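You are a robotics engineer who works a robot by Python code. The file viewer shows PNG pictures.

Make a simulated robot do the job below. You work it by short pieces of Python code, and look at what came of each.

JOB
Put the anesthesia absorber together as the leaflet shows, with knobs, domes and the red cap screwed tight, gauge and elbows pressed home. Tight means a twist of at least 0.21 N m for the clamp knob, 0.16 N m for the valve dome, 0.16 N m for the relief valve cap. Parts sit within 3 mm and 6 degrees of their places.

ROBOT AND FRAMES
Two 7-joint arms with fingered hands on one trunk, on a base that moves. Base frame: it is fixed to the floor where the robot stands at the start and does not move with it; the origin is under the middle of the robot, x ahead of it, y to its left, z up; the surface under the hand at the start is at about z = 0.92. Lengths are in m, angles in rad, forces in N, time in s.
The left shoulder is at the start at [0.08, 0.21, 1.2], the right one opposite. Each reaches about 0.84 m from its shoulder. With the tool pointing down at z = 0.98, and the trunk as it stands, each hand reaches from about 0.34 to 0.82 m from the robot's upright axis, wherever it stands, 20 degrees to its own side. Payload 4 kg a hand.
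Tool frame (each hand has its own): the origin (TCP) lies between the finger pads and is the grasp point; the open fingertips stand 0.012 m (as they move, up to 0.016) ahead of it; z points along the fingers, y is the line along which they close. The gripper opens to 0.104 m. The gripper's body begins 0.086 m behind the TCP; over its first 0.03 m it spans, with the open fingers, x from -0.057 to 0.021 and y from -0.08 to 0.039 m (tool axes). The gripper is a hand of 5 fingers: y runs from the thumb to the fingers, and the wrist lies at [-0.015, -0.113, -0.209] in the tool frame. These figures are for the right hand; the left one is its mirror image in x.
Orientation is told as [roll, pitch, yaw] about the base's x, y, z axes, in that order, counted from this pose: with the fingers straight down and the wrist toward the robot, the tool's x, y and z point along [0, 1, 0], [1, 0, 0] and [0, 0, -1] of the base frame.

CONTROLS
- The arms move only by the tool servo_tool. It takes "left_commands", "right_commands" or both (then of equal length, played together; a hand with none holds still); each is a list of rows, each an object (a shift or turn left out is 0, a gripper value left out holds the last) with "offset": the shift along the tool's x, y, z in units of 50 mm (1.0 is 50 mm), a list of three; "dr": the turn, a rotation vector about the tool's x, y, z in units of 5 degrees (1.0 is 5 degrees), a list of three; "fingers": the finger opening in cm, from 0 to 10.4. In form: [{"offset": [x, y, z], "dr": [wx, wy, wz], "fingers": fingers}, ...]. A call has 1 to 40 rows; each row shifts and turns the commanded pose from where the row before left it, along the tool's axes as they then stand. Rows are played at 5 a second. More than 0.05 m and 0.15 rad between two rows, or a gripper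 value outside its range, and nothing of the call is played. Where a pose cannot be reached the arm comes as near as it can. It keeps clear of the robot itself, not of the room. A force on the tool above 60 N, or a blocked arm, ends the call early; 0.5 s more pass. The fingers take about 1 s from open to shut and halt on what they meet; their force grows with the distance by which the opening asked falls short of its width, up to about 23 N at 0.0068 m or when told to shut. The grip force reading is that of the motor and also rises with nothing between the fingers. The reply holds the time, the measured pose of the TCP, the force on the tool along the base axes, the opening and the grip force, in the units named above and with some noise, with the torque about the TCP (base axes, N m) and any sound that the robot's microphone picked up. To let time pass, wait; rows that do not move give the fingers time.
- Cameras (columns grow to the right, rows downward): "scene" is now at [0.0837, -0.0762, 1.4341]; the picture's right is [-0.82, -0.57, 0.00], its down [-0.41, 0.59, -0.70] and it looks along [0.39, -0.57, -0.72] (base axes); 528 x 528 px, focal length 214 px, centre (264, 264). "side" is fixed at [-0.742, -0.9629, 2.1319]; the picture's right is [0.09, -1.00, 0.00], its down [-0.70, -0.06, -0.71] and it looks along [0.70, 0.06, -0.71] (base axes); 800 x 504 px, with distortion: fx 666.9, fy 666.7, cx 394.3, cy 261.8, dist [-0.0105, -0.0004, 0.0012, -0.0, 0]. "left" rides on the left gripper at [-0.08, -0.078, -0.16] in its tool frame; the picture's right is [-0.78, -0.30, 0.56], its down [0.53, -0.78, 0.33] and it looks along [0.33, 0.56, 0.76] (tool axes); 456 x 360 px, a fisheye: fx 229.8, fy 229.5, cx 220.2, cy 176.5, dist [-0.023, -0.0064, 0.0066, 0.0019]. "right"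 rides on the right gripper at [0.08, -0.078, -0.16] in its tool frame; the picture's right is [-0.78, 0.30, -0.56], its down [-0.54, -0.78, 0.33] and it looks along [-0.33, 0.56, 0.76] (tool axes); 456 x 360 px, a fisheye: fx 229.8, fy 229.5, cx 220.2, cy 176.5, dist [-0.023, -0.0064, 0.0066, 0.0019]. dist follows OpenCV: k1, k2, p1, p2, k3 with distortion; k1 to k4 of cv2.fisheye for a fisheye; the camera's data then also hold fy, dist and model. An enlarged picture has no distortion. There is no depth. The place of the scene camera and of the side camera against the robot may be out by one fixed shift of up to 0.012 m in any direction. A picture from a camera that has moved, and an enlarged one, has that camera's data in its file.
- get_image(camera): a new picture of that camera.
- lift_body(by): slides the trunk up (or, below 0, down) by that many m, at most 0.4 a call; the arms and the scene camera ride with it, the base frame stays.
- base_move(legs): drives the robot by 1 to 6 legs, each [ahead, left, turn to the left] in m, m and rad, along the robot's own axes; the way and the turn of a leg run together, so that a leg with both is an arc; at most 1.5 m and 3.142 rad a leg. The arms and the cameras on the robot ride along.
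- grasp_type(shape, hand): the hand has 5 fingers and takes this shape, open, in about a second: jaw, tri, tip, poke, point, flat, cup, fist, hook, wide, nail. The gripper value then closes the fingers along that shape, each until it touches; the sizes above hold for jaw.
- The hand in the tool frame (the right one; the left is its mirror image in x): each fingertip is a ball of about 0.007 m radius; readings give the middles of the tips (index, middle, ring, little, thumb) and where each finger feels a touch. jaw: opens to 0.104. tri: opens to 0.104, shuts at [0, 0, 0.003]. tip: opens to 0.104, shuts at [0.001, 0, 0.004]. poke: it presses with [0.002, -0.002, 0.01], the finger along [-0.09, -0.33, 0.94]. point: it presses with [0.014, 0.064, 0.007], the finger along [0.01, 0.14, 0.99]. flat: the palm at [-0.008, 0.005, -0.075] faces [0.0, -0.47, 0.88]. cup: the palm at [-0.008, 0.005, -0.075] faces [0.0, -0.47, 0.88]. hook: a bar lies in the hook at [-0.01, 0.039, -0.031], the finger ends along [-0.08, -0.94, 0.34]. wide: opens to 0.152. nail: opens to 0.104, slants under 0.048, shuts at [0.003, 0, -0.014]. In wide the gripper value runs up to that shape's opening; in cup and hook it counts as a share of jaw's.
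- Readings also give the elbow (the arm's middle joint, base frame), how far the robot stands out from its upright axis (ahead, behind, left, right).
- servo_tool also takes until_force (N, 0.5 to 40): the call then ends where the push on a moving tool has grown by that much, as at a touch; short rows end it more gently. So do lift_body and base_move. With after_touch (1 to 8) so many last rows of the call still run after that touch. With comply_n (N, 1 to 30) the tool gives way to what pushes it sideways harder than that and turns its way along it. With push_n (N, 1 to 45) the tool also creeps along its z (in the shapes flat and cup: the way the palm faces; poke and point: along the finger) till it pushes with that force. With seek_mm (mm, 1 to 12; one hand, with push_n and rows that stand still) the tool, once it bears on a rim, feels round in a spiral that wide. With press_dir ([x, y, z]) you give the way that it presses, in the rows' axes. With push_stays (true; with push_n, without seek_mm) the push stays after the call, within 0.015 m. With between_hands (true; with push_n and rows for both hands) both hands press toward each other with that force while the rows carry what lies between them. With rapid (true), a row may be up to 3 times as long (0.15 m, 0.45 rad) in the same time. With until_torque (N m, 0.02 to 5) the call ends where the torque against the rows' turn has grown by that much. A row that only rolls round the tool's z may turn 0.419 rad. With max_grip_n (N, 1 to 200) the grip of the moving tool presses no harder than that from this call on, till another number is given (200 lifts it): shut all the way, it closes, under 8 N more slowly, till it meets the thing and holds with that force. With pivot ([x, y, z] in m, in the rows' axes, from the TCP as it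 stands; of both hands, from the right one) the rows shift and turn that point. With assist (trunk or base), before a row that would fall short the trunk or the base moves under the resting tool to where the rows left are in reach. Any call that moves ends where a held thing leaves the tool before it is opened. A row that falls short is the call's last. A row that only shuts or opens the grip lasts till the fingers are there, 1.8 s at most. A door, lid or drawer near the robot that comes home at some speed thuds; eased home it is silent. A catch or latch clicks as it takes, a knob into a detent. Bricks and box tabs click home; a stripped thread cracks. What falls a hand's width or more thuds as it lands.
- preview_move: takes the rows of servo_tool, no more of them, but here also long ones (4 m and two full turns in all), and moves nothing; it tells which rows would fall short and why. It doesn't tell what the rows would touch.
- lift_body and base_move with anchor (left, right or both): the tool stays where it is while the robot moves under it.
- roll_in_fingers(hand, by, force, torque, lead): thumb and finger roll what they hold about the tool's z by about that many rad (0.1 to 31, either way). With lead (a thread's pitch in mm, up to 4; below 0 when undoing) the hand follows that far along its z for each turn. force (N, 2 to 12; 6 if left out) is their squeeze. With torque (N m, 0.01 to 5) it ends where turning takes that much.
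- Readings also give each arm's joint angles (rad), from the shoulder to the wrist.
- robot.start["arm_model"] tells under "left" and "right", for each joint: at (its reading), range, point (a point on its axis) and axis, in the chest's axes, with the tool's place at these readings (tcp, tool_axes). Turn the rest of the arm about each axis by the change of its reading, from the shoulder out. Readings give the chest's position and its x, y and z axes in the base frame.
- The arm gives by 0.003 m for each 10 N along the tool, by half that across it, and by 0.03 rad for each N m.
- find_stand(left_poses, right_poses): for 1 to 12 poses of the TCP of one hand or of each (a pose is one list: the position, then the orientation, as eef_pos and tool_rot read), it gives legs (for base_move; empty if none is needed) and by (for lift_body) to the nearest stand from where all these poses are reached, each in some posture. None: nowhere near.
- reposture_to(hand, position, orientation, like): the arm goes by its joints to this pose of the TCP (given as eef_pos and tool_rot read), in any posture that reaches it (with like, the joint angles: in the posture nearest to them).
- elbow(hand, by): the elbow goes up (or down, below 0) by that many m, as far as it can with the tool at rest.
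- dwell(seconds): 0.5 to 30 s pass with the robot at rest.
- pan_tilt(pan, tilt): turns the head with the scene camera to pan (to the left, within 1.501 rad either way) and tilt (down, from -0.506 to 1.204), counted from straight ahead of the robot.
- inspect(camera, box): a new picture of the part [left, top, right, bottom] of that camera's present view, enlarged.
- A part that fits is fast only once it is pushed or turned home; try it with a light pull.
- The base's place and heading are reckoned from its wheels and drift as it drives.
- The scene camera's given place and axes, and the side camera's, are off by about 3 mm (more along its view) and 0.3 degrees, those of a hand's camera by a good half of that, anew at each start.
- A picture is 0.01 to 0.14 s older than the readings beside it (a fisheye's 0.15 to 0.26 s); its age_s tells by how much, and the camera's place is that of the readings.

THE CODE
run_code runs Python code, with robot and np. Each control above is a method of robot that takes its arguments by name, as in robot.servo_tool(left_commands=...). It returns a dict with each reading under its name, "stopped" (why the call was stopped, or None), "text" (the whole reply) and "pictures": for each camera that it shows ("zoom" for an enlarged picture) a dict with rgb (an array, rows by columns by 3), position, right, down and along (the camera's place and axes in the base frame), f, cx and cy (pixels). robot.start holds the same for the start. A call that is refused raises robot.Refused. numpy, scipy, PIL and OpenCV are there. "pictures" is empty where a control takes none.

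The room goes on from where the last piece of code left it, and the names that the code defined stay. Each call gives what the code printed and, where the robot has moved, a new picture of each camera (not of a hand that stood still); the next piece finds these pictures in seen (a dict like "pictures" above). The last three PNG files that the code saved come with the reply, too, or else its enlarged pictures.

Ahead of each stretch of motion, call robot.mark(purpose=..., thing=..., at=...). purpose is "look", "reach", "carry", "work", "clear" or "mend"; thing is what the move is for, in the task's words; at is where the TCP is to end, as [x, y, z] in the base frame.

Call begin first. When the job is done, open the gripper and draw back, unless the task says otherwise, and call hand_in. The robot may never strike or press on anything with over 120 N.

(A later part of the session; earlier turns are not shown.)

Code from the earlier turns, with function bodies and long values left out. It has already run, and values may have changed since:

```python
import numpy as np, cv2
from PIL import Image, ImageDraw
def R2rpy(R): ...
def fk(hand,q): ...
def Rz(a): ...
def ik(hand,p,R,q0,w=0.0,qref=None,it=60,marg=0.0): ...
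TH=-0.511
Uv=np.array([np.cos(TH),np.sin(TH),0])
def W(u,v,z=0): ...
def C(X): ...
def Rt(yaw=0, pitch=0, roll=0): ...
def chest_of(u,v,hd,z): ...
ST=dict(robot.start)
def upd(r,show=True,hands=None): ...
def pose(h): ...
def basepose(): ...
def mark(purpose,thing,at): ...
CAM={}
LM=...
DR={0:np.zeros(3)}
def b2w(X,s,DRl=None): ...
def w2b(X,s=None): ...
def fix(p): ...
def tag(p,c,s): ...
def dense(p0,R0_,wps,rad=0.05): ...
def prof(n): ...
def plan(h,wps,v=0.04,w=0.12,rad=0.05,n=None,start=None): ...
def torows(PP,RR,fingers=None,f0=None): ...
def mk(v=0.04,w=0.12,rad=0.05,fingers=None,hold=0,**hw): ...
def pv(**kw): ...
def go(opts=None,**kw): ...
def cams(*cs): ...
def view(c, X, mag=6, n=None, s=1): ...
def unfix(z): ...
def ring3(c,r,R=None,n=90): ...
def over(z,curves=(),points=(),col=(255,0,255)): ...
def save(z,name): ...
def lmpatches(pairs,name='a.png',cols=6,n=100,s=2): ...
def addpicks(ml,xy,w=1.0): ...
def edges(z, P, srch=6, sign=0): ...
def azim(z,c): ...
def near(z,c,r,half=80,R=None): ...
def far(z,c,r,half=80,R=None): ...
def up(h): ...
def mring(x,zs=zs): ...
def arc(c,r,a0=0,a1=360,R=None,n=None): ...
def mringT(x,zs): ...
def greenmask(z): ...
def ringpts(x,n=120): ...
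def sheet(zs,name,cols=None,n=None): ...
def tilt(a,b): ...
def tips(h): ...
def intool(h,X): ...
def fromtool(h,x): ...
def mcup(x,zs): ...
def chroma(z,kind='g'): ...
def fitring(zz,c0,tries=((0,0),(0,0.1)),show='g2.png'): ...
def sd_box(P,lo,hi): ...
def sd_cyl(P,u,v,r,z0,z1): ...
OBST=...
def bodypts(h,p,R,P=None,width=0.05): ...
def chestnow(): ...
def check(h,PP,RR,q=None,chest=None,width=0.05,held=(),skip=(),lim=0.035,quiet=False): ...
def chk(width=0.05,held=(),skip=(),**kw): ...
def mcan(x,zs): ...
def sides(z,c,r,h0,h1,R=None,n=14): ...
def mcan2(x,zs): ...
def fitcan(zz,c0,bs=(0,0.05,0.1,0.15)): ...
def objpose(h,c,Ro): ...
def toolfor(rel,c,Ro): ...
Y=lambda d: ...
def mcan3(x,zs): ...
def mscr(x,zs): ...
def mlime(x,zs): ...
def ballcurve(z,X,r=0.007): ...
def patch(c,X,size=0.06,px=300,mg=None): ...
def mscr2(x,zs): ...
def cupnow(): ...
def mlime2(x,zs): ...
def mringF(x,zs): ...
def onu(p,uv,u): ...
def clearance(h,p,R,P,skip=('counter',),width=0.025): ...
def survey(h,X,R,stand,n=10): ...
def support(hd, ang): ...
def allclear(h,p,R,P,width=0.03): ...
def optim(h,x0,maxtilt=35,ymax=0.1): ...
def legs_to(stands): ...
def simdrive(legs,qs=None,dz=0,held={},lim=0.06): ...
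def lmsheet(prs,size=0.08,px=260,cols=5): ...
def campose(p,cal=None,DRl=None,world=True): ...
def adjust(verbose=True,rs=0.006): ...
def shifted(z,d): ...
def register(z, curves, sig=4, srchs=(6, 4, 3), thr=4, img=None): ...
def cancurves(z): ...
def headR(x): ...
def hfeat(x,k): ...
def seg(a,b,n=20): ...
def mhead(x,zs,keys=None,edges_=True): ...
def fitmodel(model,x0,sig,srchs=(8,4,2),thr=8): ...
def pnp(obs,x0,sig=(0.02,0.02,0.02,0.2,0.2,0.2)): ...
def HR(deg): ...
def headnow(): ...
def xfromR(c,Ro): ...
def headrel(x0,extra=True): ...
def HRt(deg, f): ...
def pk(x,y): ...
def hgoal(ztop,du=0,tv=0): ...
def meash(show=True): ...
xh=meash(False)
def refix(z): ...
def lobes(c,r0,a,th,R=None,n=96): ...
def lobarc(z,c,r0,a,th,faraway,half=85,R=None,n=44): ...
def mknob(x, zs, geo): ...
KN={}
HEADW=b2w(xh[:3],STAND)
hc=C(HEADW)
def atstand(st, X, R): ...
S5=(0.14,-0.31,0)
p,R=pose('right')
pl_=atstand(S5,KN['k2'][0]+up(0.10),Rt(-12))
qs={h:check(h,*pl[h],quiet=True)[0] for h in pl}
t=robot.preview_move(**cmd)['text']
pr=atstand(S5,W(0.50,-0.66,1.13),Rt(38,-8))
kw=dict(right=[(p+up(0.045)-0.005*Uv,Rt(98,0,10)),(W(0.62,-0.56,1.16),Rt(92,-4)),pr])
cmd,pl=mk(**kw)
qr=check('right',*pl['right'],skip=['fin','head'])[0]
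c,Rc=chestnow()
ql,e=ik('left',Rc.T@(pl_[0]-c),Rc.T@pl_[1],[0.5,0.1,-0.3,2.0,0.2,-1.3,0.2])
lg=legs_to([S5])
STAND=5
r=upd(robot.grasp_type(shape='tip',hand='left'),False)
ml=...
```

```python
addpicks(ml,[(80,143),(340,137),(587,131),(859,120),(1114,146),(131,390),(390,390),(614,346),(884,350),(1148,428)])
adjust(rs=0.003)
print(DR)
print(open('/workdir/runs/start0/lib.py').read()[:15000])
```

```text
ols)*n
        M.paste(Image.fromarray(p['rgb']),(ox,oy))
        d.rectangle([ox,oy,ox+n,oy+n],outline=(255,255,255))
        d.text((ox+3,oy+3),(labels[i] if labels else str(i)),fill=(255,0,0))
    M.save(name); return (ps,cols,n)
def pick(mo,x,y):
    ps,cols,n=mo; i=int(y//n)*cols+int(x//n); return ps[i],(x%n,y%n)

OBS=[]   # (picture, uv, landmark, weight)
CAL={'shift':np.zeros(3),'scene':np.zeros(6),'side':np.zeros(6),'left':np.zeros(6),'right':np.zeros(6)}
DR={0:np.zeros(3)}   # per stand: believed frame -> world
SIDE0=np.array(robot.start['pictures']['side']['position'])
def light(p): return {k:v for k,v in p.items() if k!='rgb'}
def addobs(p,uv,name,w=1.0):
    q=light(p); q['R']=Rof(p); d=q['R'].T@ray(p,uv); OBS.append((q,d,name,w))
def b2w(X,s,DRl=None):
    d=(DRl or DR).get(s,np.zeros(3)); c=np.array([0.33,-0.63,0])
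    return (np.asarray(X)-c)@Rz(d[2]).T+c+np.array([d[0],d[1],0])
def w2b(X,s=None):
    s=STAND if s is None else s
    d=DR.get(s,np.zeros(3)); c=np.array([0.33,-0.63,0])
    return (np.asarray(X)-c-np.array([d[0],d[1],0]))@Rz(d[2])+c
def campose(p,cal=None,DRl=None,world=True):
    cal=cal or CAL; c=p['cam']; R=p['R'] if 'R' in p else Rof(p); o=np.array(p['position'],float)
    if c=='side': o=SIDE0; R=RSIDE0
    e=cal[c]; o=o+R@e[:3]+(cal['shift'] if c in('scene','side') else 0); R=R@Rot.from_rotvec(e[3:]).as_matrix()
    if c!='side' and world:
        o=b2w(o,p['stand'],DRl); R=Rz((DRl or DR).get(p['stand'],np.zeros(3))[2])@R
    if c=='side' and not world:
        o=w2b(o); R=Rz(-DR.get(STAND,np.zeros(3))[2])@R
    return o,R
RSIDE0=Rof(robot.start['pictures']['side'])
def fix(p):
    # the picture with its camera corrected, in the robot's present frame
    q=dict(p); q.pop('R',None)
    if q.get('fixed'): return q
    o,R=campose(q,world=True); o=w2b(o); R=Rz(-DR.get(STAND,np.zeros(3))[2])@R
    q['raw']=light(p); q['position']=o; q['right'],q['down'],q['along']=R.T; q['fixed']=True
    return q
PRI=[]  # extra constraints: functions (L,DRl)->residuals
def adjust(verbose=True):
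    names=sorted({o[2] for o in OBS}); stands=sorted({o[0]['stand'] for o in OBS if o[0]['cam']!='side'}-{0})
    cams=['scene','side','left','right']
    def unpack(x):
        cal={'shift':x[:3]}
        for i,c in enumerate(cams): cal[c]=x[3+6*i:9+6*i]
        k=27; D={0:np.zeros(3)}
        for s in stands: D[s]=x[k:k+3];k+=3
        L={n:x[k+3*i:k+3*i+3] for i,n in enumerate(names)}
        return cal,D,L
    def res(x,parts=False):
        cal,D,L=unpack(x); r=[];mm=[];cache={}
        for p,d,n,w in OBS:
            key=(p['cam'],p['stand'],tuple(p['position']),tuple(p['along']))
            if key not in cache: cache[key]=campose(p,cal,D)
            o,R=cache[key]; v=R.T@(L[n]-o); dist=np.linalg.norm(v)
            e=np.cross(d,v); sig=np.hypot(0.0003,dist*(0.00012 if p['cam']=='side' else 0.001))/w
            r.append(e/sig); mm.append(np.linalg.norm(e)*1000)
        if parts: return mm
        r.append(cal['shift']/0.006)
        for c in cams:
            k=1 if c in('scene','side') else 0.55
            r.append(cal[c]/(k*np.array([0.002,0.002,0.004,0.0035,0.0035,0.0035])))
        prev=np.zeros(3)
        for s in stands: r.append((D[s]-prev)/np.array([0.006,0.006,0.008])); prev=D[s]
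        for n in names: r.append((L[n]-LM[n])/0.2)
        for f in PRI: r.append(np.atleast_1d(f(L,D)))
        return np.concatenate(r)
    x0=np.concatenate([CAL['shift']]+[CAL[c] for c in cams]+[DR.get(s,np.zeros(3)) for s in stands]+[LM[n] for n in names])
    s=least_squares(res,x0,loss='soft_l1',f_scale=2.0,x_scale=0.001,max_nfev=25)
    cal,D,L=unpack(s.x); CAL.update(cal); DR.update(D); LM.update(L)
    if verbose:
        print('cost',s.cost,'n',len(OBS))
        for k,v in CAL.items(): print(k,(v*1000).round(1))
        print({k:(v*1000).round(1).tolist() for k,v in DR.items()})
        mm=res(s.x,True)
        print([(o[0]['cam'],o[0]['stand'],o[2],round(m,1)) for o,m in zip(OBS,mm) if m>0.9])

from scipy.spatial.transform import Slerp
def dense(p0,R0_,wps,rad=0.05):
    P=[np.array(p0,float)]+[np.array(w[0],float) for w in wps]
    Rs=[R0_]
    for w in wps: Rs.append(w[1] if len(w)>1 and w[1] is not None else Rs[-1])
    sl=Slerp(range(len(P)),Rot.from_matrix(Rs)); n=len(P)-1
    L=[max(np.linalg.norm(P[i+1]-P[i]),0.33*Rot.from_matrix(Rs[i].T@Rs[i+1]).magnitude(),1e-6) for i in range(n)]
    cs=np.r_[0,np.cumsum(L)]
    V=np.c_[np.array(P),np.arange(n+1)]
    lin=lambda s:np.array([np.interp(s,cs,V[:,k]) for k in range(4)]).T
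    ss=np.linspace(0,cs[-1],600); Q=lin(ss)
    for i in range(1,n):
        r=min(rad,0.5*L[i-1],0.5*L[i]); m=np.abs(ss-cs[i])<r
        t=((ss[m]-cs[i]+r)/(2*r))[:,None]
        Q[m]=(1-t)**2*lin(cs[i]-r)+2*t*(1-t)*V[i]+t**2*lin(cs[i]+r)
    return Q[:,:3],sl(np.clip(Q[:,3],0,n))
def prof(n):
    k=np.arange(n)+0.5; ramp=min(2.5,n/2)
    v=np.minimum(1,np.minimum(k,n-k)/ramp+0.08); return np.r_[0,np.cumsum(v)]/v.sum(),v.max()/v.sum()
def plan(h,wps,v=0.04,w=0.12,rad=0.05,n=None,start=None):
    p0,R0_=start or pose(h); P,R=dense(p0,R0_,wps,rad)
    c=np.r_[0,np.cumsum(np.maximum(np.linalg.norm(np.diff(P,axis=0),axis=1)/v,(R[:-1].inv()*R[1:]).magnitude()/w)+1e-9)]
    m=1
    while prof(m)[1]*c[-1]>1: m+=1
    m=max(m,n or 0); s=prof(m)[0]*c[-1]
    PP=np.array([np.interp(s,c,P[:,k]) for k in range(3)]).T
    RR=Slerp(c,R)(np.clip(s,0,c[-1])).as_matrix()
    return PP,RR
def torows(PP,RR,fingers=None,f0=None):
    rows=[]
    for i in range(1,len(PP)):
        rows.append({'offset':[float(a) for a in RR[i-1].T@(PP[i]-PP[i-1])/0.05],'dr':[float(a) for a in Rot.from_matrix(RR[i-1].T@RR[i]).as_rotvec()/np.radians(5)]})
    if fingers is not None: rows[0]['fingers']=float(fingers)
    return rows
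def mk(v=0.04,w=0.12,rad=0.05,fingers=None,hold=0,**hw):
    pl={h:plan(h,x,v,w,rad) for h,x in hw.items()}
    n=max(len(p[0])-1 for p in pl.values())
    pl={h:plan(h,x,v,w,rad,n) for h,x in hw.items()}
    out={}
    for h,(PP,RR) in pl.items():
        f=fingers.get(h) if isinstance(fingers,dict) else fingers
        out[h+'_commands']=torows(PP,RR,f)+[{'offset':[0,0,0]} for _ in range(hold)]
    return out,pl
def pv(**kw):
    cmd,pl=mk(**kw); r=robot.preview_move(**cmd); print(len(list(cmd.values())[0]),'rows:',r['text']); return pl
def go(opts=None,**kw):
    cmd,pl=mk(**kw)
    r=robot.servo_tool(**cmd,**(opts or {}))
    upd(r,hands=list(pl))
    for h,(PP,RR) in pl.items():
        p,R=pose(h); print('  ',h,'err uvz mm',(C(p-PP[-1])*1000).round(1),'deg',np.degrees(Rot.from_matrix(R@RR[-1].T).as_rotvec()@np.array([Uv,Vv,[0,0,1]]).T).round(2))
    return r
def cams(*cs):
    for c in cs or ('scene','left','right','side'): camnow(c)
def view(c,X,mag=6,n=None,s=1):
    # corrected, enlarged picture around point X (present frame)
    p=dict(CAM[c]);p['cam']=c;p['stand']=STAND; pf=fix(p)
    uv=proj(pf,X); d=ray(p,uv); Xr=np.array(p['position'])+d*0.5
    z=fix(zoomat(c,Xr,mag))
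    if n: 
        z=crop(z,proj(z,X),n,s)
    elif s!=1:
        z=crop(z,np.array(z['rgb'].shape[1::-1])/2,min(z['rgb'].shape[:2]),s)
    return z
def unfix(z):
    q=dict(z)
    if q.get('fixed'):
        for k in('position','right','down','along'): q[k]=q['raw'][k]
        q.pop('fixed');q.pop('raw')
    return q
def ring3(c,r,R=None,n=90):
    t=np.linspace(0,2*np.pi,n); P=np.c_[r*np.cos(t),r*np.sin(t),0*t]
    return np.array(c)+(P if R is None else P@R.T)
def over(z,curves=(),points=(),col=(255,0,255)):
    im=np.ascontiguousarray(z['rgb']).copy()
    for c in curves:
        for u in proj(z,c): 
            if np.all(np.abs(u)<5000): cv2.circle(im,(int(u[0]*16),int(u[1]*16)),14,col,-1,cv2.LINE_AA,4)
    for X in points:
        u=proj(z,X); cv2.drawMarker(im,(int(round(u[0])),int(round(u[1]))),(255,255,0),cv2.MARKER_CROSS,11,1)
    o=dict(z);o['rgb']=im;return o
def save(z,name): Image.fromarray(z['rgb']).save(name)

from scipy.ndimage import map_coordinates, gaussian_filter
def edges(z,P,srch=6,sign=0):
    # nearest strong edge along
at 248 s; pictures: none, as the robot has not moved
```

View /workdir/runs/start0

```text
326M	/workdir/runs/start0
988K	/workdir/runs/start0/a.png
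556K	/workdir/runs/start0/b.png
1000K	/workdir/runs/start0/c.png
676K	/workdir/runs/start0/g1.png
488K	/workdir/runs/start0/g2.png
544K	/workdir/runs/start0/g3.png
32K	/workdir/runs/start0/lib.py
4.0K	/workdir/runs/start0/now.json
228M	/workdir/runs/start0/pics
4.0K	/workdir/runs/start0/pics/000_left.json
216K	/workdir/runs/start0/pics/000_left.png
4.0K	/workdir/runs/start0/pics/000_right.json
236K	/workdir/runs/start0/pics/000_right.png
4.0K	/workdir/runs/start0/pics/000_scene.json
376K	/workdir/runs/start0/pics/000_scene.png
4.0K	/workdir/runs/start0/pics/000_side.json
580K	/workdir/runs/start0/pics/000_side.png
4.0K	/workdir/runs/start0/pics/001_left.json
216K	/workdir/runs/start0/pics/001_left.png
4.0K	/workdir/runs/start0/pics/001_right.json
236K	/workdir/runs/start0/pics/001_right.png
4.0K	/workdir/runs/start0/pics/001_scene.json
376K	/workdir/runs/start0/pics/001_scene.png
4.0K	/workdir/runs/start0/pics/001_side.json
580K	/workdir/runs/start0/pics/001_side.png
4.0K	/workdir/runs/start0/pics/002_zoom.json
376K	/workdir/runs/start0/pics/002_zoom.png
4.0K	/workdir/runs/start0/pics/003_zoom.json
248K	/workdir/runs/start0/pics/003_zoom.png
4.0K	/workdir/runs/start0/pics/004_zoom.json
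384K	/workdir/runs/start0/pics/004_zoom.png
4.0K	/workdir/runs/start0/pics/005_zoom.json
404K	/workdir/runs/start0/pics/005_zoom.png
4.0K	/workdir/runs/start0/pics/006_zoom.json
388K	/workdir/runs/start0/pics/006_zoom.png
4.0K	/workdir/runs/start0/pics/007_zoom.json
372K	/workdir/runs/start0/pics/007_zoom.png
4.0K	/workdir/runs/start0/pics/008_zoom.json
396K	/workdir/runs/start0/pics/008_zoom.png
4.0K	/workdir/runs/start0/pics/009_zoom.json
388K	/workdir/runs/start0/pics/009_zoom.png
4.0K	/workdir/runs/start0/pics/010_zoom.json
556K	/workdir/runs/start0/pics/010_zoom.png
4.0K	/workdir/runs/start0/pics/011_zoom.json
516K	/workdir/runs/start0/pics/011_zoom.png
4.0K	/workdir/runs/start0/pics/012_zoom.json
500K	/workdir/runs/start0/pics/012_zoom.png
4.0K	/workdir/runs/start0/pics/013_zoom.json
500K	/workdir/runs/start0/pics/013_zoom.png
4.0K	/workdir/runs/start0/pics/014_zoom.json
440K	/workdir/runs/start0/pics/014_zoom.png
4.0K	/workdir/runs/start0/pics/015_zoom.json
464K	/workdir/runs/start0/pics/015_zoom.png
4.0K	/workdir/runs/start0/pics/016_zoom.json
468K	/workdir/runs/start0/pics/016_zoom.png
4.0K	/workdir/runs/start0/pics/017_zoom.json
460K	/workdir/runs/start0/pics/017_zoom.png
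4.0K	/workdir/runs/start0/pics/018_zoom.json
500K	/workdir/runs/start0/pics/018_zoom.png
4.0K	/workdir/runs/start0/pics/019_zoom.json
344K	/workdir/runs/start0/pics/019_zoom.png
4.0K	/workdir/runs/start0/pics/020_zoom.json
336K	/workdir/runs/start0/pics/020_zoom.png
4.0K	/workdir/runs/start0/pics/021_zoom.json
548K	/workdir/runs/start0/pics/021_zoom.png
4.0K	/workdir/runs/start0/pics/024_left.json
216K	/workdir/runs/start0/pics/024_left.png
4.0K	/workdir/runs/start0/pics/024_right.json
236K	/workdir/runs/start0/pics/024_right.png
4.0K	/workdir/runs/start0/pics/024_scene.json
376K	/workdir/runs/start0/pics/024_scene.png
4.0K	/workdir/runs/start0/pics/024_side.json
580K	/workdir/runs/start0/pics/024_side.png
4.0K	/workdir/runs/start0/pics/025_zoom.json
332K	/workdir/runs/start0/pics/025_zoom.png
4.0K	/workdir/runs/start0/pics/026_zoom.json
492K	/workdir/runs/start0/pics/026_zoom.png
4.0K	/workdir/runs/start0/pics/028_left.json
212K	/workdir/runs/start0/pics/028_left.png
4.0K	/workdir/runs/start0/pics/028_right.json
236K	/workdir/runs/start0/pics/028_right.png
4.0K	/workdir/runs/start0/pics/028_scene.json
372K	/workdir/runs/start0/pics/028_scene.png
4.0K	/workdir/runs/start0/pics/028_side.json
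588K	/workdir/runs/start0/pics/028_side.png
4.0K	/workdir/runs/start0/pics/029_scene.json
368K	/workdir/runs/start0/pics/029_scene.png
4.0K	/workdir/runs/start0/pics/030_left.json
216K	/workdir/runs/start0/pics/030_left.png
4.0K	/workdir/runs/start0/pics/031_right.json
228K	/workdir/runs/start0/pics/031_right.png
4.0K	/workdir/runs/start0/pics/032_side.json
588K	/workdir/runs/start0/pics/032_side.png
4.0K	/workdir/runs/start0/pics/033_zoom.json
336K	/workdir/runs/start0/pics/033_zoom.png
4.0K	/workdir/runs/start0/pics/034_zoom.json
328K	/workdir/runs/start0/pics/034_zoom.png
4.0K	/workdir/runs/start0/pics/035_zoom.json
292K	/workdir/runs/start0/pics/035_zoom.png
4.0K	/workdir/runs/start0/pics/036_zoom.json
332K	/workdir/runs/start0/pics/036_zoom.png
4.0K	/workdir/runs/start0/pics/037_zoom.json
336K	/workdir/runs/start0/pics/037_zoom.png
4.0K	/workdir/runs/start0/pics/038_zoom.json
324K	/workdir/runs/start0/pics/038_zoom.png
4.0K	/workdir/runs/start0/pics/039_zoom.json
228K	/workdir/runs/start0/pics/039_zoom.png
4.0K	/workdir/runs/start0/pics/040_zoom.json
216K	/workdir/runs/start0/pics/040_zoom.png
4.0K	/workdir/runs/start0/pics/041_zoom.json
212K	/workdir/runs/start0/pics/041_zoom.png
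4.0K	/workdir/runs/start0/pics/042_zoom.json
224K	/workdir/runs/start0/pics/042_zoom.png
4.0K	/workdir/runs/start0/pics/043_zoom.json
216K	/workdir/runs/start0/pics/043_zoom.png
4.0K	/workdir/runs/start0/pics/044_zoom.json
260K	/workdir/runs/start0/pics/044_zoom.png
4.0K	/workdir/runs/start0/pics/045_zoom.json
244K	/workdir/runs/start0/pics/045_zoom.png
4.0K	/workdir/runs/start0/pics/046_zoom.json
228K	/workdir/runs/start0/pics/046_zoom.png
4.0K	/workdir/runs/start0/pics/047_zoom.json
244K	/workdir/runs/start0/pics/047_zoom.png
4.0K	/workdir/runs/start0/pics/048_zoom.json
520K	/workdir/runs/start0/pics/048_zoom.png
4.0K	/workdir/runs/start0/pics/049_zoom.json
476K	/workdir/runs/start0/pics/049_zoom.png
4.0K	/workdir/runs/start0/pics/050_zoom.json
444K	/workdir/runs/start0/pics/050_zoom.png
4.0K	/workdir/runs/start0/pics/051_zoom.json
496K	/workdir/runs/start0/pics/051_zoom.png
4.0K	/workdir/runs/start0/pics/052_zoom.json
428K	/workdir/runs/start0/pics/052_zoom.png
4.0K	/workdir/runs/start0/pics/053_zoom.json
444K	/workdir/runs/start0/pics/053_zoom.png
4.0K	/workdir/runs/start0/pics/058_left.json
224K	/workdir/runs/start0/pics/058_left.png
4.0K	/workdir/runs/start0/pics/058_right.json
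232K	/workdir/runs/start0/pics/058_right.png
4.0K	/workdir/runs/start0/pics/058_scene.json
388K	/workdir/runs/start0/pics/058_scene.png
4.0K	/workdir/runs/start0/pics/058_side.json
588K	/workdir/runs/start0/pics/058_side.png
4.0K	/workdir/runs/start0/pics/059_scene.json
388K	/workdir/runs/start0/pics/059_scene.png
4.0K	/workdir/runs/start0/pics/060_left.json
220K	/workdir/runs/start0/pics/060_left.png
4.0K	/workdir/runs/start0/pics/061_right.json
232K	/workdir/runs/start0/pics/061_right.png
4.0K	/workdir/runs/start0/pics/062_side.json
588K	/workdir/runs/start0/pics/062_side.png
4.0K	/workdir/runs/start0/pics/063_zoom.json
312K	/workdir/runs/start0/pics/063_zoom.png
4.0K	/workdir/runs/start0/pics/064_zoom.json
312K	/workdir/runs/start0/pics/064_zoom.png
4.0K	/workdir/runs/start0/pics/065_zoom.json
280K	/workdir/runs/start0/pics/065_zoom.png
4.0K	/workdir/runs/start0/pics/066_zoom.json
308K	/workdir/runs/start0/pics/066_zoom.png
4.0K	/workdir/runs/start0/pics/067_zoom.json
308K	/workdir/runs/start0/pics/067_zoom.png
4.0K	/workdir/runs/start0/pics/068_zoom.json
312K	/workdir/runs/start0/pics/068_zoom.png
4.0K	/workdir/runs/start0/pics/069_zoom.json
232K	/workdir/runs/start0/pics/069_zoom.png
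4.0K	/workdir/runs/start0/pics/070_zoom.json
228K	/workdir/runs/start0/pics/070_zoom.png
4.0K	/workdir/runs/start0/pics/071_zoom.json
224K	/workdir/runs/start0/pics/071_zoom.png
4.0K	/workdir/runs/start0/pics/072_zoom.json
228K	/workdir/runs/start0/pics/072_zoom.png
4.0K	/workdir/runs/start0/pics/073_zoom.json
248K	/workdir/runs/start0/pics/073_zoom.png
4.0K	/workdir/runs/start0/pics/074_zoom.json
220K	/workdir/runs/start0/pics/074_zoom.png
4.0K	/workdir/runs/start0/pics/075_zoom.json
264K	/workdir/runs/start0/pics/075_zoom.png
4.0K	/workdir/runs/start0/pics/076_zoom.json
260K	/workdir/runs/start0/pics/076_zoom.png
< truncated lines 181-1193 >
460K	/workdir/runs/start0/pics/532_zoom.png
4.0K	/workdir/runs/start0/pics/534_right.json
208K	/workdir/runs/start0/pics/534_right.png
4.0K	/workdir/runs/start0/pics/535_side.json
564K	/workdir/runs/start0/pics/535_side.png
4.0K	/workdir/runs/start0/pics/536_zoom.json
252K	/workdir/runs/start0/pics/536_zoom.png
4.0K	/workdir/runs/start0/pics/537_zoom.json
460K	/workdir/runs/start0/pics/537_zoom.png
4.0K	/workdir/runs/start0/pics/538_left.json
220K	/workdir/runs/start0/pics/538_left.png
4.0K	/workdir/runs/start0/pics/538_right.json
212K	/workdir/runs/start0/pics/538_right.png
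4.0K	/workdir/runs/start0/pics/538_scene.json
384K	/workdir/runs/start0/pics/538_scene.png
4.0K	/workdir/runs/start0/pics/538_side.json
564K	/workdir/runs/start0/pics/538_side.png
4.0K	/workdir/runs/start0/pics/541_scene.json
380K	/workdir/runs/start0/pics/541_scene.png
4.0K	/workdir/runs/start0/pics/542_left.json
216K	/workdir/runs/start0/pics/542_left.png
4.0K	/workdir/runs/start0/pics/543_right.json
232K	/workdir/runs/start0/pics/543_right.png
4.0K	/workdir/runs/start0/pics/544_side.json
556K	/workdir/runs/start0/pics/544_side.png
4.0K	/workdir/runs/start0/pics/545_zoom.json
272K	/workdir/runs/start0/pics/545_zoom.png
4.0K	/workdir/runs/start0/pics/546_zoom.json
268K	/workdir/runs/start0/pics/546_zoom.png
4.0K	/workdir/runs/start0/pics/547_zoom.json
364K	/workdir/runs/start0/pics/547_zoom.png
4.0K	/workdir/runs/start0/pics/548_left.json
216K	/workdir/runs/start0/pics/548_left.png
4.0K	/workdir/runs/start0/pics/548_right.json
228K	/workdir/runs/start0/pics/548_right.png
4.0K	/workdir/runs/start0/pics/548_scene.json
380K	/workdir/runs/start0/pics/548_scene.png
4.0K	/workdir/runs/start0/pics/548_side.json
556K	/workdir/runs/start0/pics/548_side.png
4.0K	/workdir/runs/start0/pics/549_zoom.json
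372K	/workdir/runs/start0/pics/549_zoom.png
4.0K	/workdir/runs/start0/pics/550_zoom.json
268K	/workdir/runs/start0/pics/550_zoom.png
4.0K	/workdir/runs/start0/pics/553_scene.json
380K	/workdir/runs/start0/pics/553_scene.png
4.0K	/workdir/runs/start0/pics/554_left.json
220K	/workdir/runs/start0/pics/554_left.png
4.0K	/workdir/runs/start0/pics/555_right.json
228K	/workdir/runs/start0/pics/555_right.png
4.0K	/workdir/runs/start0/pics/556_side.json
556K	/workdir/runs/start0/pics/556_side.png
4.0K	/workdir/runs/start0/pics/557_zoom.json
368K	/workdir/runs/start0/pics/557_zoom.png
4.0K	/workdir/runs/start0/pics/558_zoom.json
268K	/workdir/runs/start0/pics/558_zoom.png
4.0K	/workdir/runs/start0/pics/559_zoom.json
224K	/workdir/runs/start0/pics/559_zoom.png
4.0K	/workdir/runs/start0/pics/560_left.json
220K	/workdir/runs/start0/pics/560_left.png
4.0K	/workdir/runs/start0/pics/560_right.json
232K	/workdir/runs/start0/pics/560_right.png
4.0K	/workdir/runs/start0/pics/560_scene.json
380K	/workdir/runs/start0/pics/560_scene.png
4.0K	/workdir/runs/start0/pics/560_side.json
556K	/workdir/runs/start0/pics/560_side.png
4.0K	/workdir/runs/start0/pics/563_scene.json
380K	/workdir/runs/start0/pics/563_scene.png
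4.0K	/workdir/runs/start0/pics/564_left.json
216K	/workdir/runs/start0/pics/564_left.png
4.0K	/workdir/runs/start0/pics/565_right.json
228K	/workdir/runs/start0/pics/565_right.png
4.0K	/workdir/runs/start0/pics/566_side.json
556K	/workdir/runs/start0/pics/566_side.png
4.0K	/workdir/runs/start0/pics/567_zoom.json
368K	/workdir/runs/start0/pics/567_zoom.png
4.0K	/workdir/runs/start0/pics/568_zoom.json
260K	/workdir/runs/start0/pics/568_zoom.png
4.0K	/workdir/runs/start0/pics/569_zoom.json
224K	/workdir/runs/start0/pics/569_zoom.png
4.0K	/workdir/runs/start0/pics/570_left.json
224K	/workdir/runs/start0/pics/570_left.png
4.0K	/workdir/runs/start0/pics/570_right.json
228K	/workdir/runs/start0/pics/570_right.png
4.0K	/workdir/runs/start0/pics/570_scene.json
380K	/workdir/runs/start0/pics/570_scene.png
4.0K	/workdir/runs/start0/pics/570_side.json
556K	/workdir/runs/start0/pics/570_side.png
4.0K	/workdir/runs/start0/pics/573_scene.json
380K	/workdir/runs/start0/pics/573_scene.png
4.0K	/workdir/runs/start0/pics/574_left.json
216K	/workdir/runs/start0/pics/574_left.png
4.0K	/workdir/runs/start0/pics/575_right.json
228K	/workdir/runs/start0/pics/575_right.png
4.0K	/workdir/runs/start0/pics/576_side.json
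556K	/workdir/runs/start0/pics/576_side.png
4.0K	/workdir/runs/start0/pics/577_zoom.json
360K	/workdir/runs/start0/pics/577_zoom.png
4.0K	/workdir/runs/start0/pics/578_zoom.json
264K	/workdir/runs/start0/pics/578_zoom.png
4.0K	/workdir/runs/start0/pics/579_zoom.json
220K	/workdir/runs/start0/pics/579_zoom.png
4.0K	/workdir/runs/start0/pics/580_left.json
220K	/workdir/runs/start0/pics/580_left.png
4.0K	/workdir/runs/start0/pics/580_right.json
228K	/workdir/runs/start0/pics/580_right.png
4.0K	/workdir/runs/start0/pics/580_scene.json
380K	/workdir/runs/start0/pics/580_scene.png
4.0K	/workdir/runs/start0/pics/580_side.json
556K	/workdir/runs/start0/pics/580_side.png
4.0K	/workdir/runs/start0/pics/582_scene.json
380K	/workdir/runs/start0/pics/582_scene.png
4.0K	/workdir/runs/start0/pics/583_left.json
220K	/workdir/runs/start0/pics/583_left.png
4.0K	/workdir/runs/start0/pics/584_right.json
228K	/workdir/runs/start0/pics/584_right.png
4.0K	/workdir/runs/start0/pics/585_side.json
556K	/workdir/runs/start0/pics/585_side.png
4.0K	/workdir/runs/start0/pics/586_zoom.json
364K	/workdir/runs/start0/pics/586_zoom.png
4.0K	/workdir/runs/start0/pics/587_zoom.json
260K	/workdir/runs/start0/pics/587_zoom.png
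4.0K	/workdir/runs/start0/pics/588_zoom.json
264K	/workdir/runs/start0/pics/588_zoom.png
4.0K	/workdir/runs/start0/pics/589_zoom.json
340K	/workdir/runs/start0/pics/589_zoom.png
4.0K	/workdir/runs/start0/pics/590_zoom.json
236K	/workdir/runs/start0/pics/590_zoom.png
4.0K	/workdir/runs/start0/pics/591_left.json
220K	/workdir/runs/start0/pics/591_left.png
4.0K	/workdir/runs/start0/pics/591_right.json
228K	/workdir/runs/start0/pics/591_right.png
4.0K	/workdir/runs/start0/pics/591_scene.json
380K	/workdir/runs/start0/pics/591_scene.png
4.0K	/workdir/runs/start0/pics/591_side.json
556K	/workdir/runs/start0/pics/591_side.png
4.0K	/workdir/runs/start0/pics/593_left.json
220K	/workdir/runs/start0/pics/593_left.png
4.0K	/workdir/runs/start0/pics/593_right.json
228K	/workdir/runs/start0/pics/593_right.png
4.0K	/workdir/runs/start0/pics/593_scene.json
380K	/workdir/runs/start0/pics/593_scene.png
4.0K	/workdir/runs/start0/pics/593_side.json
556K	/workdir/runs/start0/pics/593_side.png
4.0K	/workdir/runs/start0/pics/599_left.json
224K	/workdir/runs/start0/pics/599_left.png
4.0K	/workdir/runs/start0/pics/599_right.json
224K	/workdir/runs/start0/pics/599_right.png
4.0K	/workdir/runs/start0/pics/599_scene.json
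384K	/workdir/runs/start0/pics/599_scene.png
4.0K	/workdir/runs/start0/pics/599_side.json
576K	/workdir/runs/start0/pics/599_side.png
4.0K	/workdir/runs/start0/pics/600_scene.json
384K	/workdir/runs/start0/pics/600_scene.png
4.0K	/workdir/runs/start0/pics/601_left.json
224K	/workdir/runs/start0/pics/601_left.png
4.0K	/workdir/runs/start0/pics/602_right.json
220K	/workdir/runs/start0/pics/602_right.png
4.0K	/workdir/runs/start0/pics/603_side.json
576K	/workdir/runs/start0/pics/603_side.png
4.0K	/workdir/runs/start0/pics/604_zoom.json
316K	/workdir/runs/start0/pics/604_zoom.png
4.0K	/workdir/runs/start0/pics/605_zoom.json
320K	/workdir/runs/start0/pics/605_zoom.png
4.0K	/workdir/runs/start0/pics/606_zoom.json
308K	/workdir/runs/start0/pics/606_zoom.png
4.0K	/workdir/runs/start0/pics/607_zoom.json
320K	/workdir/runs/start0/pics/607_zoom.png
4.0K	/workdir/runs/start0/pics/608_zoom.json
328K	/workdir/runs/start0/pics/608_zoom.png
4.0K	/workdir/runs/start0/pics/609_zoom.json
504K	/workdir/runs/start0/pics/609_zoom.png
4.0K	/workdir/runs/start0/pics/610_zoom.json
484K	/workdir/runs/start0/pics/610_zoom.png
4.0K	/workdir/runs/start0/pics/611_zoom.json
280K	/workdir/runs/start0/pics/611_zoom.png
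4.0K	/workdir/runs/start0/pics/612_zoom.json
264K	/workdir/runs/start0/pics/612_zoom.png
4.0K	/workdir/runs/start0/pics/613_zoom.json
244K	/workdir/runs/start0/pics/613_zoom.png
0	/workdir/runs/start0/printed.txt
```

```python
import types
cams()
for c in ('scene','left','right','side'): save(CAM[c],c+'_now.png')
ims=[Image.fromarray(CAM[c]['rgb']) for c in ('scene','left','right','side')]
M=Image.new('RGB',(1440,1040)); M.paste(ims[0],(0,0)); M.paste(ims[1],(528,0)); M.paste(ims[2],(984,0)); M.paste(ims[3],(528,400)); M.save('a.png')
print(KN); print(ST['left_fingertips'], basepose())
print(C(pose('left')[0]),ST['left_joint angles'])
print([k for k in ST])
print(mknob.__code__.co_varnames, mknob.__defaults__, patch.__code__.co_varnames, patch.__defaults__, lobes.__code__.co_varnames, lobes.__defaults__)
zs=[patch(c,w2b(W(0.4731,-0.0343,0.935)),0.07,400) for c in ('scene','left','side')]
sheet(zs,'g2.png',3,400)
```

```text
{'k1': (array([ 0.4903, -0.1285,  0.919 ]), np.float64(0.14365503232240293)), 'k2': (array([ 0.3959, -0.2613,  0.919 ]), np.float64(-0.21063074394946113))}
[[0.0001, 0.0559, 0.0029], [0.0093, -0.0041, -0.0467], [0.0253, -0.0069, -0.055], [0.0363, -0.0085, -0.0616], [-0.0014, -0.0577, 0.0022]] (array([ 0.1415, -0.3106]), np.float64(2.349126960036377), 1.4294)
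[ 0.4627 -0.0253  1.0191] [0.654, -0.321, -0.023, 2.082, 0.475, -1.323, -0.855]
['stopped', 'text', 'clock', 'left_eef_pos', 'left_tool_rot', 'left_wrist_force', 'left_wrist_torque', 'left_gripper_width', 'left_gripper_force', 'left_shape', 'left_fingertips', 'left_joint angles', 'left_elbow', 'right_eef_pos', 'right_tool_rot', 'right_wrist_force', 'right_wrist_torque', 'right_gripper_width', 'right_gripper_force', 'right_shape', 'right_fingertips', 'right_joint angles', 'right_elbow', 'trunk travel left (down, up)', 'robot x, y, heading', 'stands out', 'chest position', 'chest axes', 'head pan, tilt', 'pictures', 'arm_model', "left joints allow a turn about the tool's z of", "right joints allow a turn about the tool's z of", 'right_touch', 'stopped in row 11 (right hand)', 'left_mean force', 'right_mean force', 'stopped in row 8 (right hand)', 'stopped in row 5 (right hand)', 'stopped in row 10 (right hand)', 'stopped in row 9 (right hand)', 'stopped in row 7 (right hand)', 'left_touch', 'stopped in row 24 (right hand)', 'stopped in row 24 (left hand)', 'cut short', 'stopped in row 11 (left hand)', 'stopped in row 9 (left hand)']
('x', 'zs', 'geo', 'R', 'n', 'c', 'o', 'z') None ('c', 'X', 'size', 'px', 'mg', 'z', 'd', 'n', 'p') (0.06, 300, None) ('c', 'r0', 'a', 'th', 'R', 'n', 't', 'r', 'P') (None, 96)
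at 254 s; pictures: side_now.png, a.png, g2.png
```

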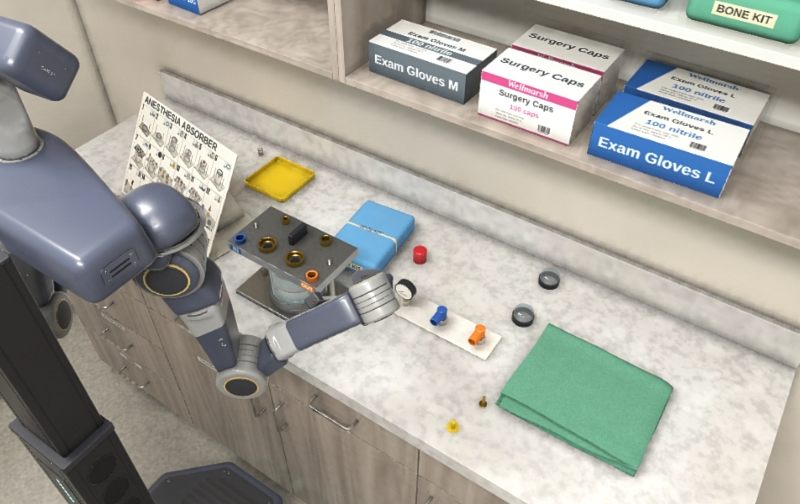

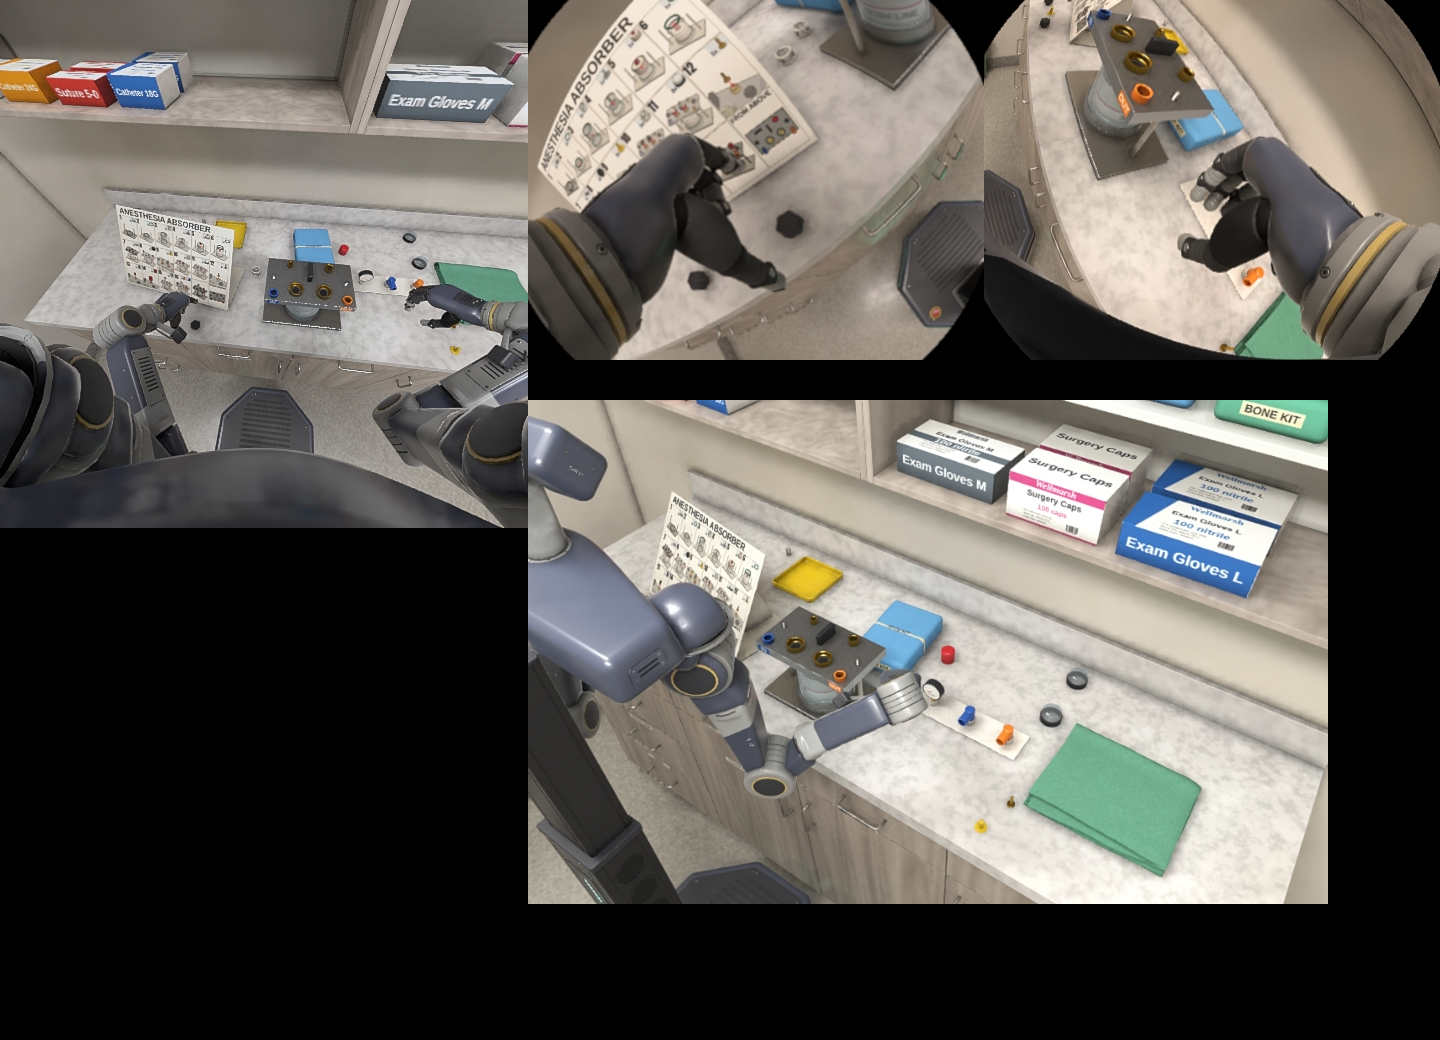

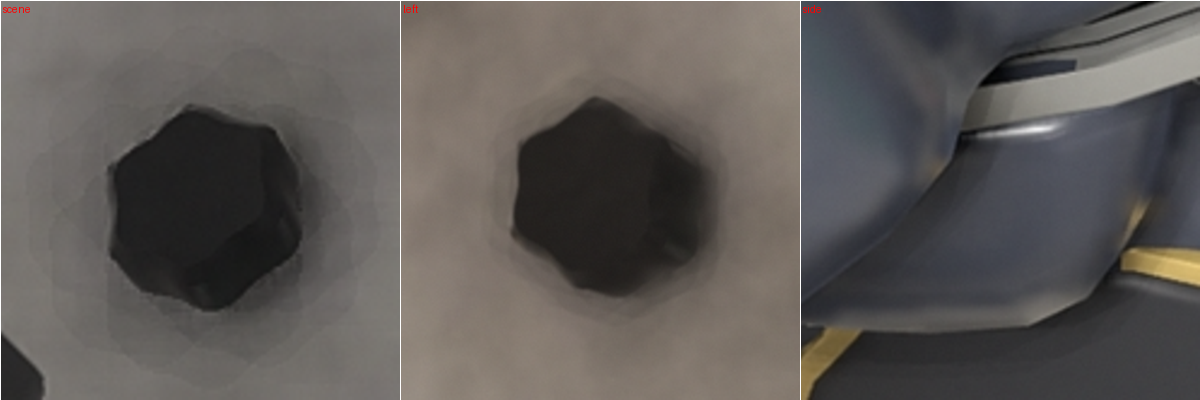

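```python
a=robot.inspect(camera='scene',box=[112,235,180,303])['pictures']['zoom']
b=robot.inspect(camera='scene',box=[172,242,240,310])['pictures']['zoom']
c=robot.inspect(camera='left',box=[180,50,300,170])['pictures']['zoom']
M=Image.new('RGB',(1600,540))
M.paste(Image.fromarray(a['rgb']),(0,0));M.paste(Image.fromarray(b['rgb']),(530,0));M.paste(Image.fromarray(c['rgb']).resize((528,528)),(1060,0));M.save('b.png')
import dis
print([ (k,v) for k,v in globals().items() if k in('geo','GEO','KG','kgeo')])
```

```text
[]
at 257 s; pictures: b.png
```

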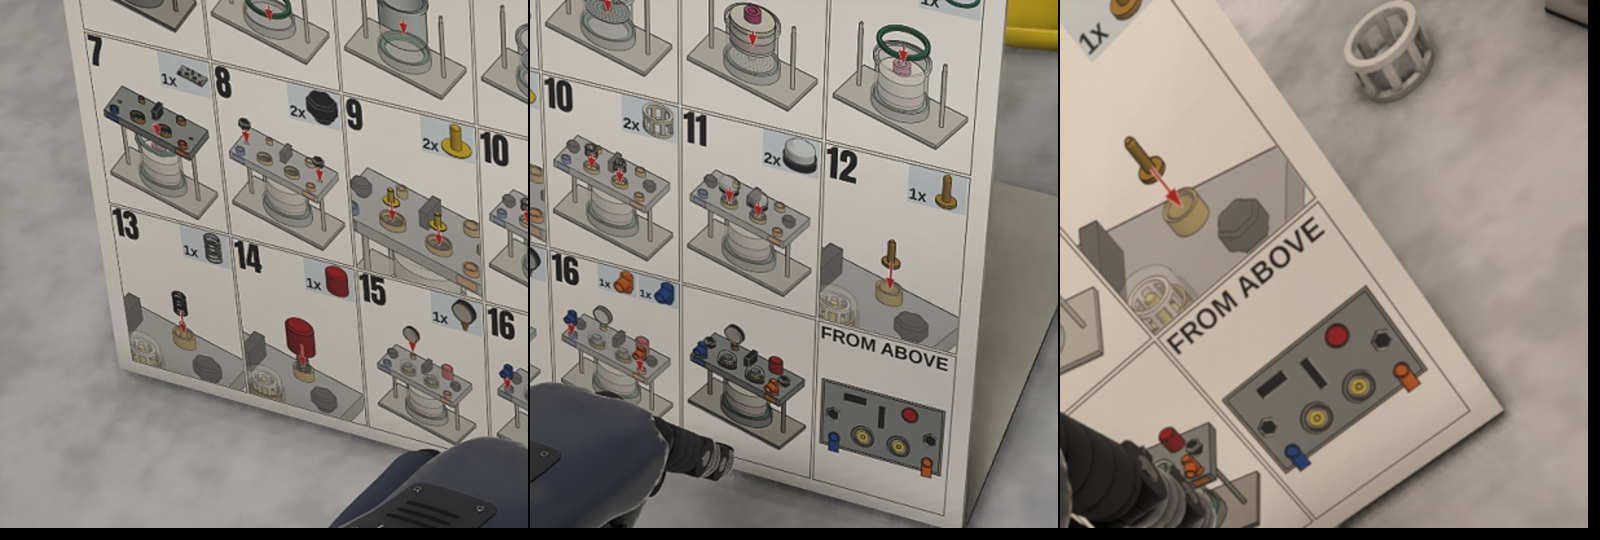

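```python
def lob(c,th,h,r0=0.0147,a=0.001,R=None,n=96):
    t=np.linspace(0,2*np.pi,n); r=r0-a*np.cos(6*(t-th-TH)); P=np.c_[r*np.cos(t),r*np.sin(t),np.full(n,h)]
    return np.array(c)+(P if R is None else P@R.T),t
def knobcurves(z,c,th,R=None,r0=0.0147,a=0.001,h0=0.008,h1=0.023,half=80):
    az=np.radians(azim(z,c))+TH; o=[]
    for h,cen in((h1,az+np.pi),(h0,az)):
        t=cen+np.radians(np.linspace(-half,half,50)); r=r0-a*np.cos(6*(t-th-TH)); P=np.c_[r*np.cos(t),r*np.sin(t),np.full(len(t),h)]
        o.append(np.array(c)+(P if R is None else P@R.T))
    return o
k2=w2b(W(0.4731,-0.0343,0.919)); print(C(k2))
zs=[patch(c,k2+up(0.015),0.06,400) for c in ('scene','left')]
for zz in ([zs[0]],[zs[1]],zs):
    x,q=fitmodel(lambda x:[(z,P) for z in zz for P in knobcurves(z,[x[0],x[1],0.919],x[2])],[k2[0],k2[1],np.radians(-10.5)],[0.003,0.003,0.2],srchs=(14,8,4))
    print(C(x[:2]),np.degrees(x[2]),q)
xk=x
sheet([over(z,knobcurves(z,[x[0],x[1],0.919],x[2])) for z in zs],'g2.png',2,400)
rods={k:w2b(LM[k]) for k in('rodL','rodR')}; print({k:C(v) for k,v in rods.items()})
sheet([over(patch(c,rods[k],0.05,400),points=[rods[k]]) for k in rods for c in('scene','side','right')],'g3.png',3,400)
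```

```text
[ 0.4694 -0.0278  0.919 ]
[ 0.4681 -0.0286] -8.546627316394163 (92, 0.72)
[ 0.4689 -0.0289] -8.149238599032605 (79, 0.66)
[ 0.4687 -0.0288] -9.172522067387193 (166, 0.91)
{'rodL': array([ 0.5966, -0.2745,  1.1048]), 'rodR': array([ 0.6031, -0.4902,  1.1049])}
at 264 s; pictures: g2.png, g3.png
```

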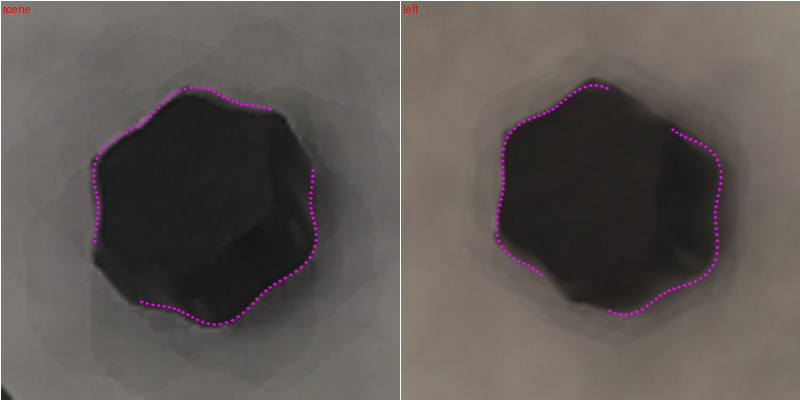

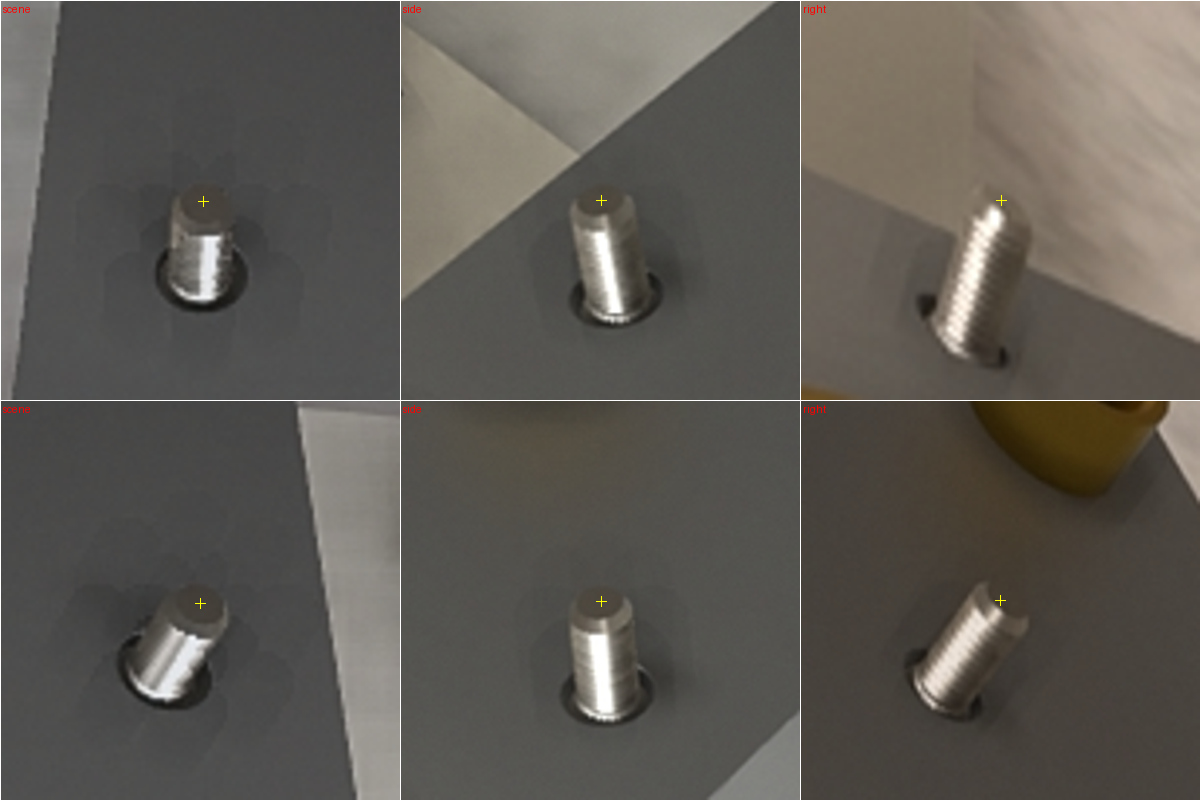

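```python
k2=np.array([xk[0],xk[1],0.919])
Rg=Rt(-9)
pg=k2+up(0.0165)-Rg@np.array([-0.0008,-0.0005,0.0035])
chk(left=[(pg+up(0.03),Rg),(pg,Rg)],width=0.046)
mark('reach','clamp knob',pg)
go(left=[(pg+up(0.03),Rg),(pg,Rg)],v=0.025,fingers=4.6,hold=1)
print(ST['left_fingertips'])
T=tips('left'); print(C(T[0]),C(T[4]),C((T[0]+T[4])/2-k2))
cams('scene','left')
sheet([over(patch(c,k2+up(0.015),0.10,500),points=[T[0],T[4]]) for c in ('scene','left')],'g2.png',2,500)
```

```text
left rows 4 ikerr 0.0000 q_end [ 0.64 -0.34 -0.05  1.84  0.49 -1.07 -0.94] elbow [ 0.118 -0.175  1.153] q6min -1.34 {('counter', 'finger'): (0.008, 4), ('counter', 'thumb'): (0.008, 4)}
t=266.6 stopped=None
 left uvz=[ 0.4687 -0.029   0.9392] rpy=[ 0.2  0.  -8.9] w=0.0445 gf=0.0 F=[0.2, -0.4, -0.1] T=[-0.01, 0.02, -0.01] q=[ 0.63 -0.35 -0.03  1.83  0.5  -1.06 -0.96] el=[ 0.117 -0.172  1.155]
 | left joints allow a turn about the tool's z of: [1.745, -0.524]
   left err uvz mm [-0.6 -0.9  0.2] deg [ 0.17 -0.03  0.12]
[[-0.0003, 0.0304, 0.0039], [0.0093, -0.0041, -0.0467], [0.0253, -0.0069, -0.055], [0.0363, -0.0085, -0.0616], [0.0006, -0.0303, 0.0029]]
[ 0.4986 -0.034   0.9353] [ 0.4388 -0.0237  0.9363] [ 0.     -0.0001  0.0168]
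at 267 s; pictures: scene, left, side, g2.png
```

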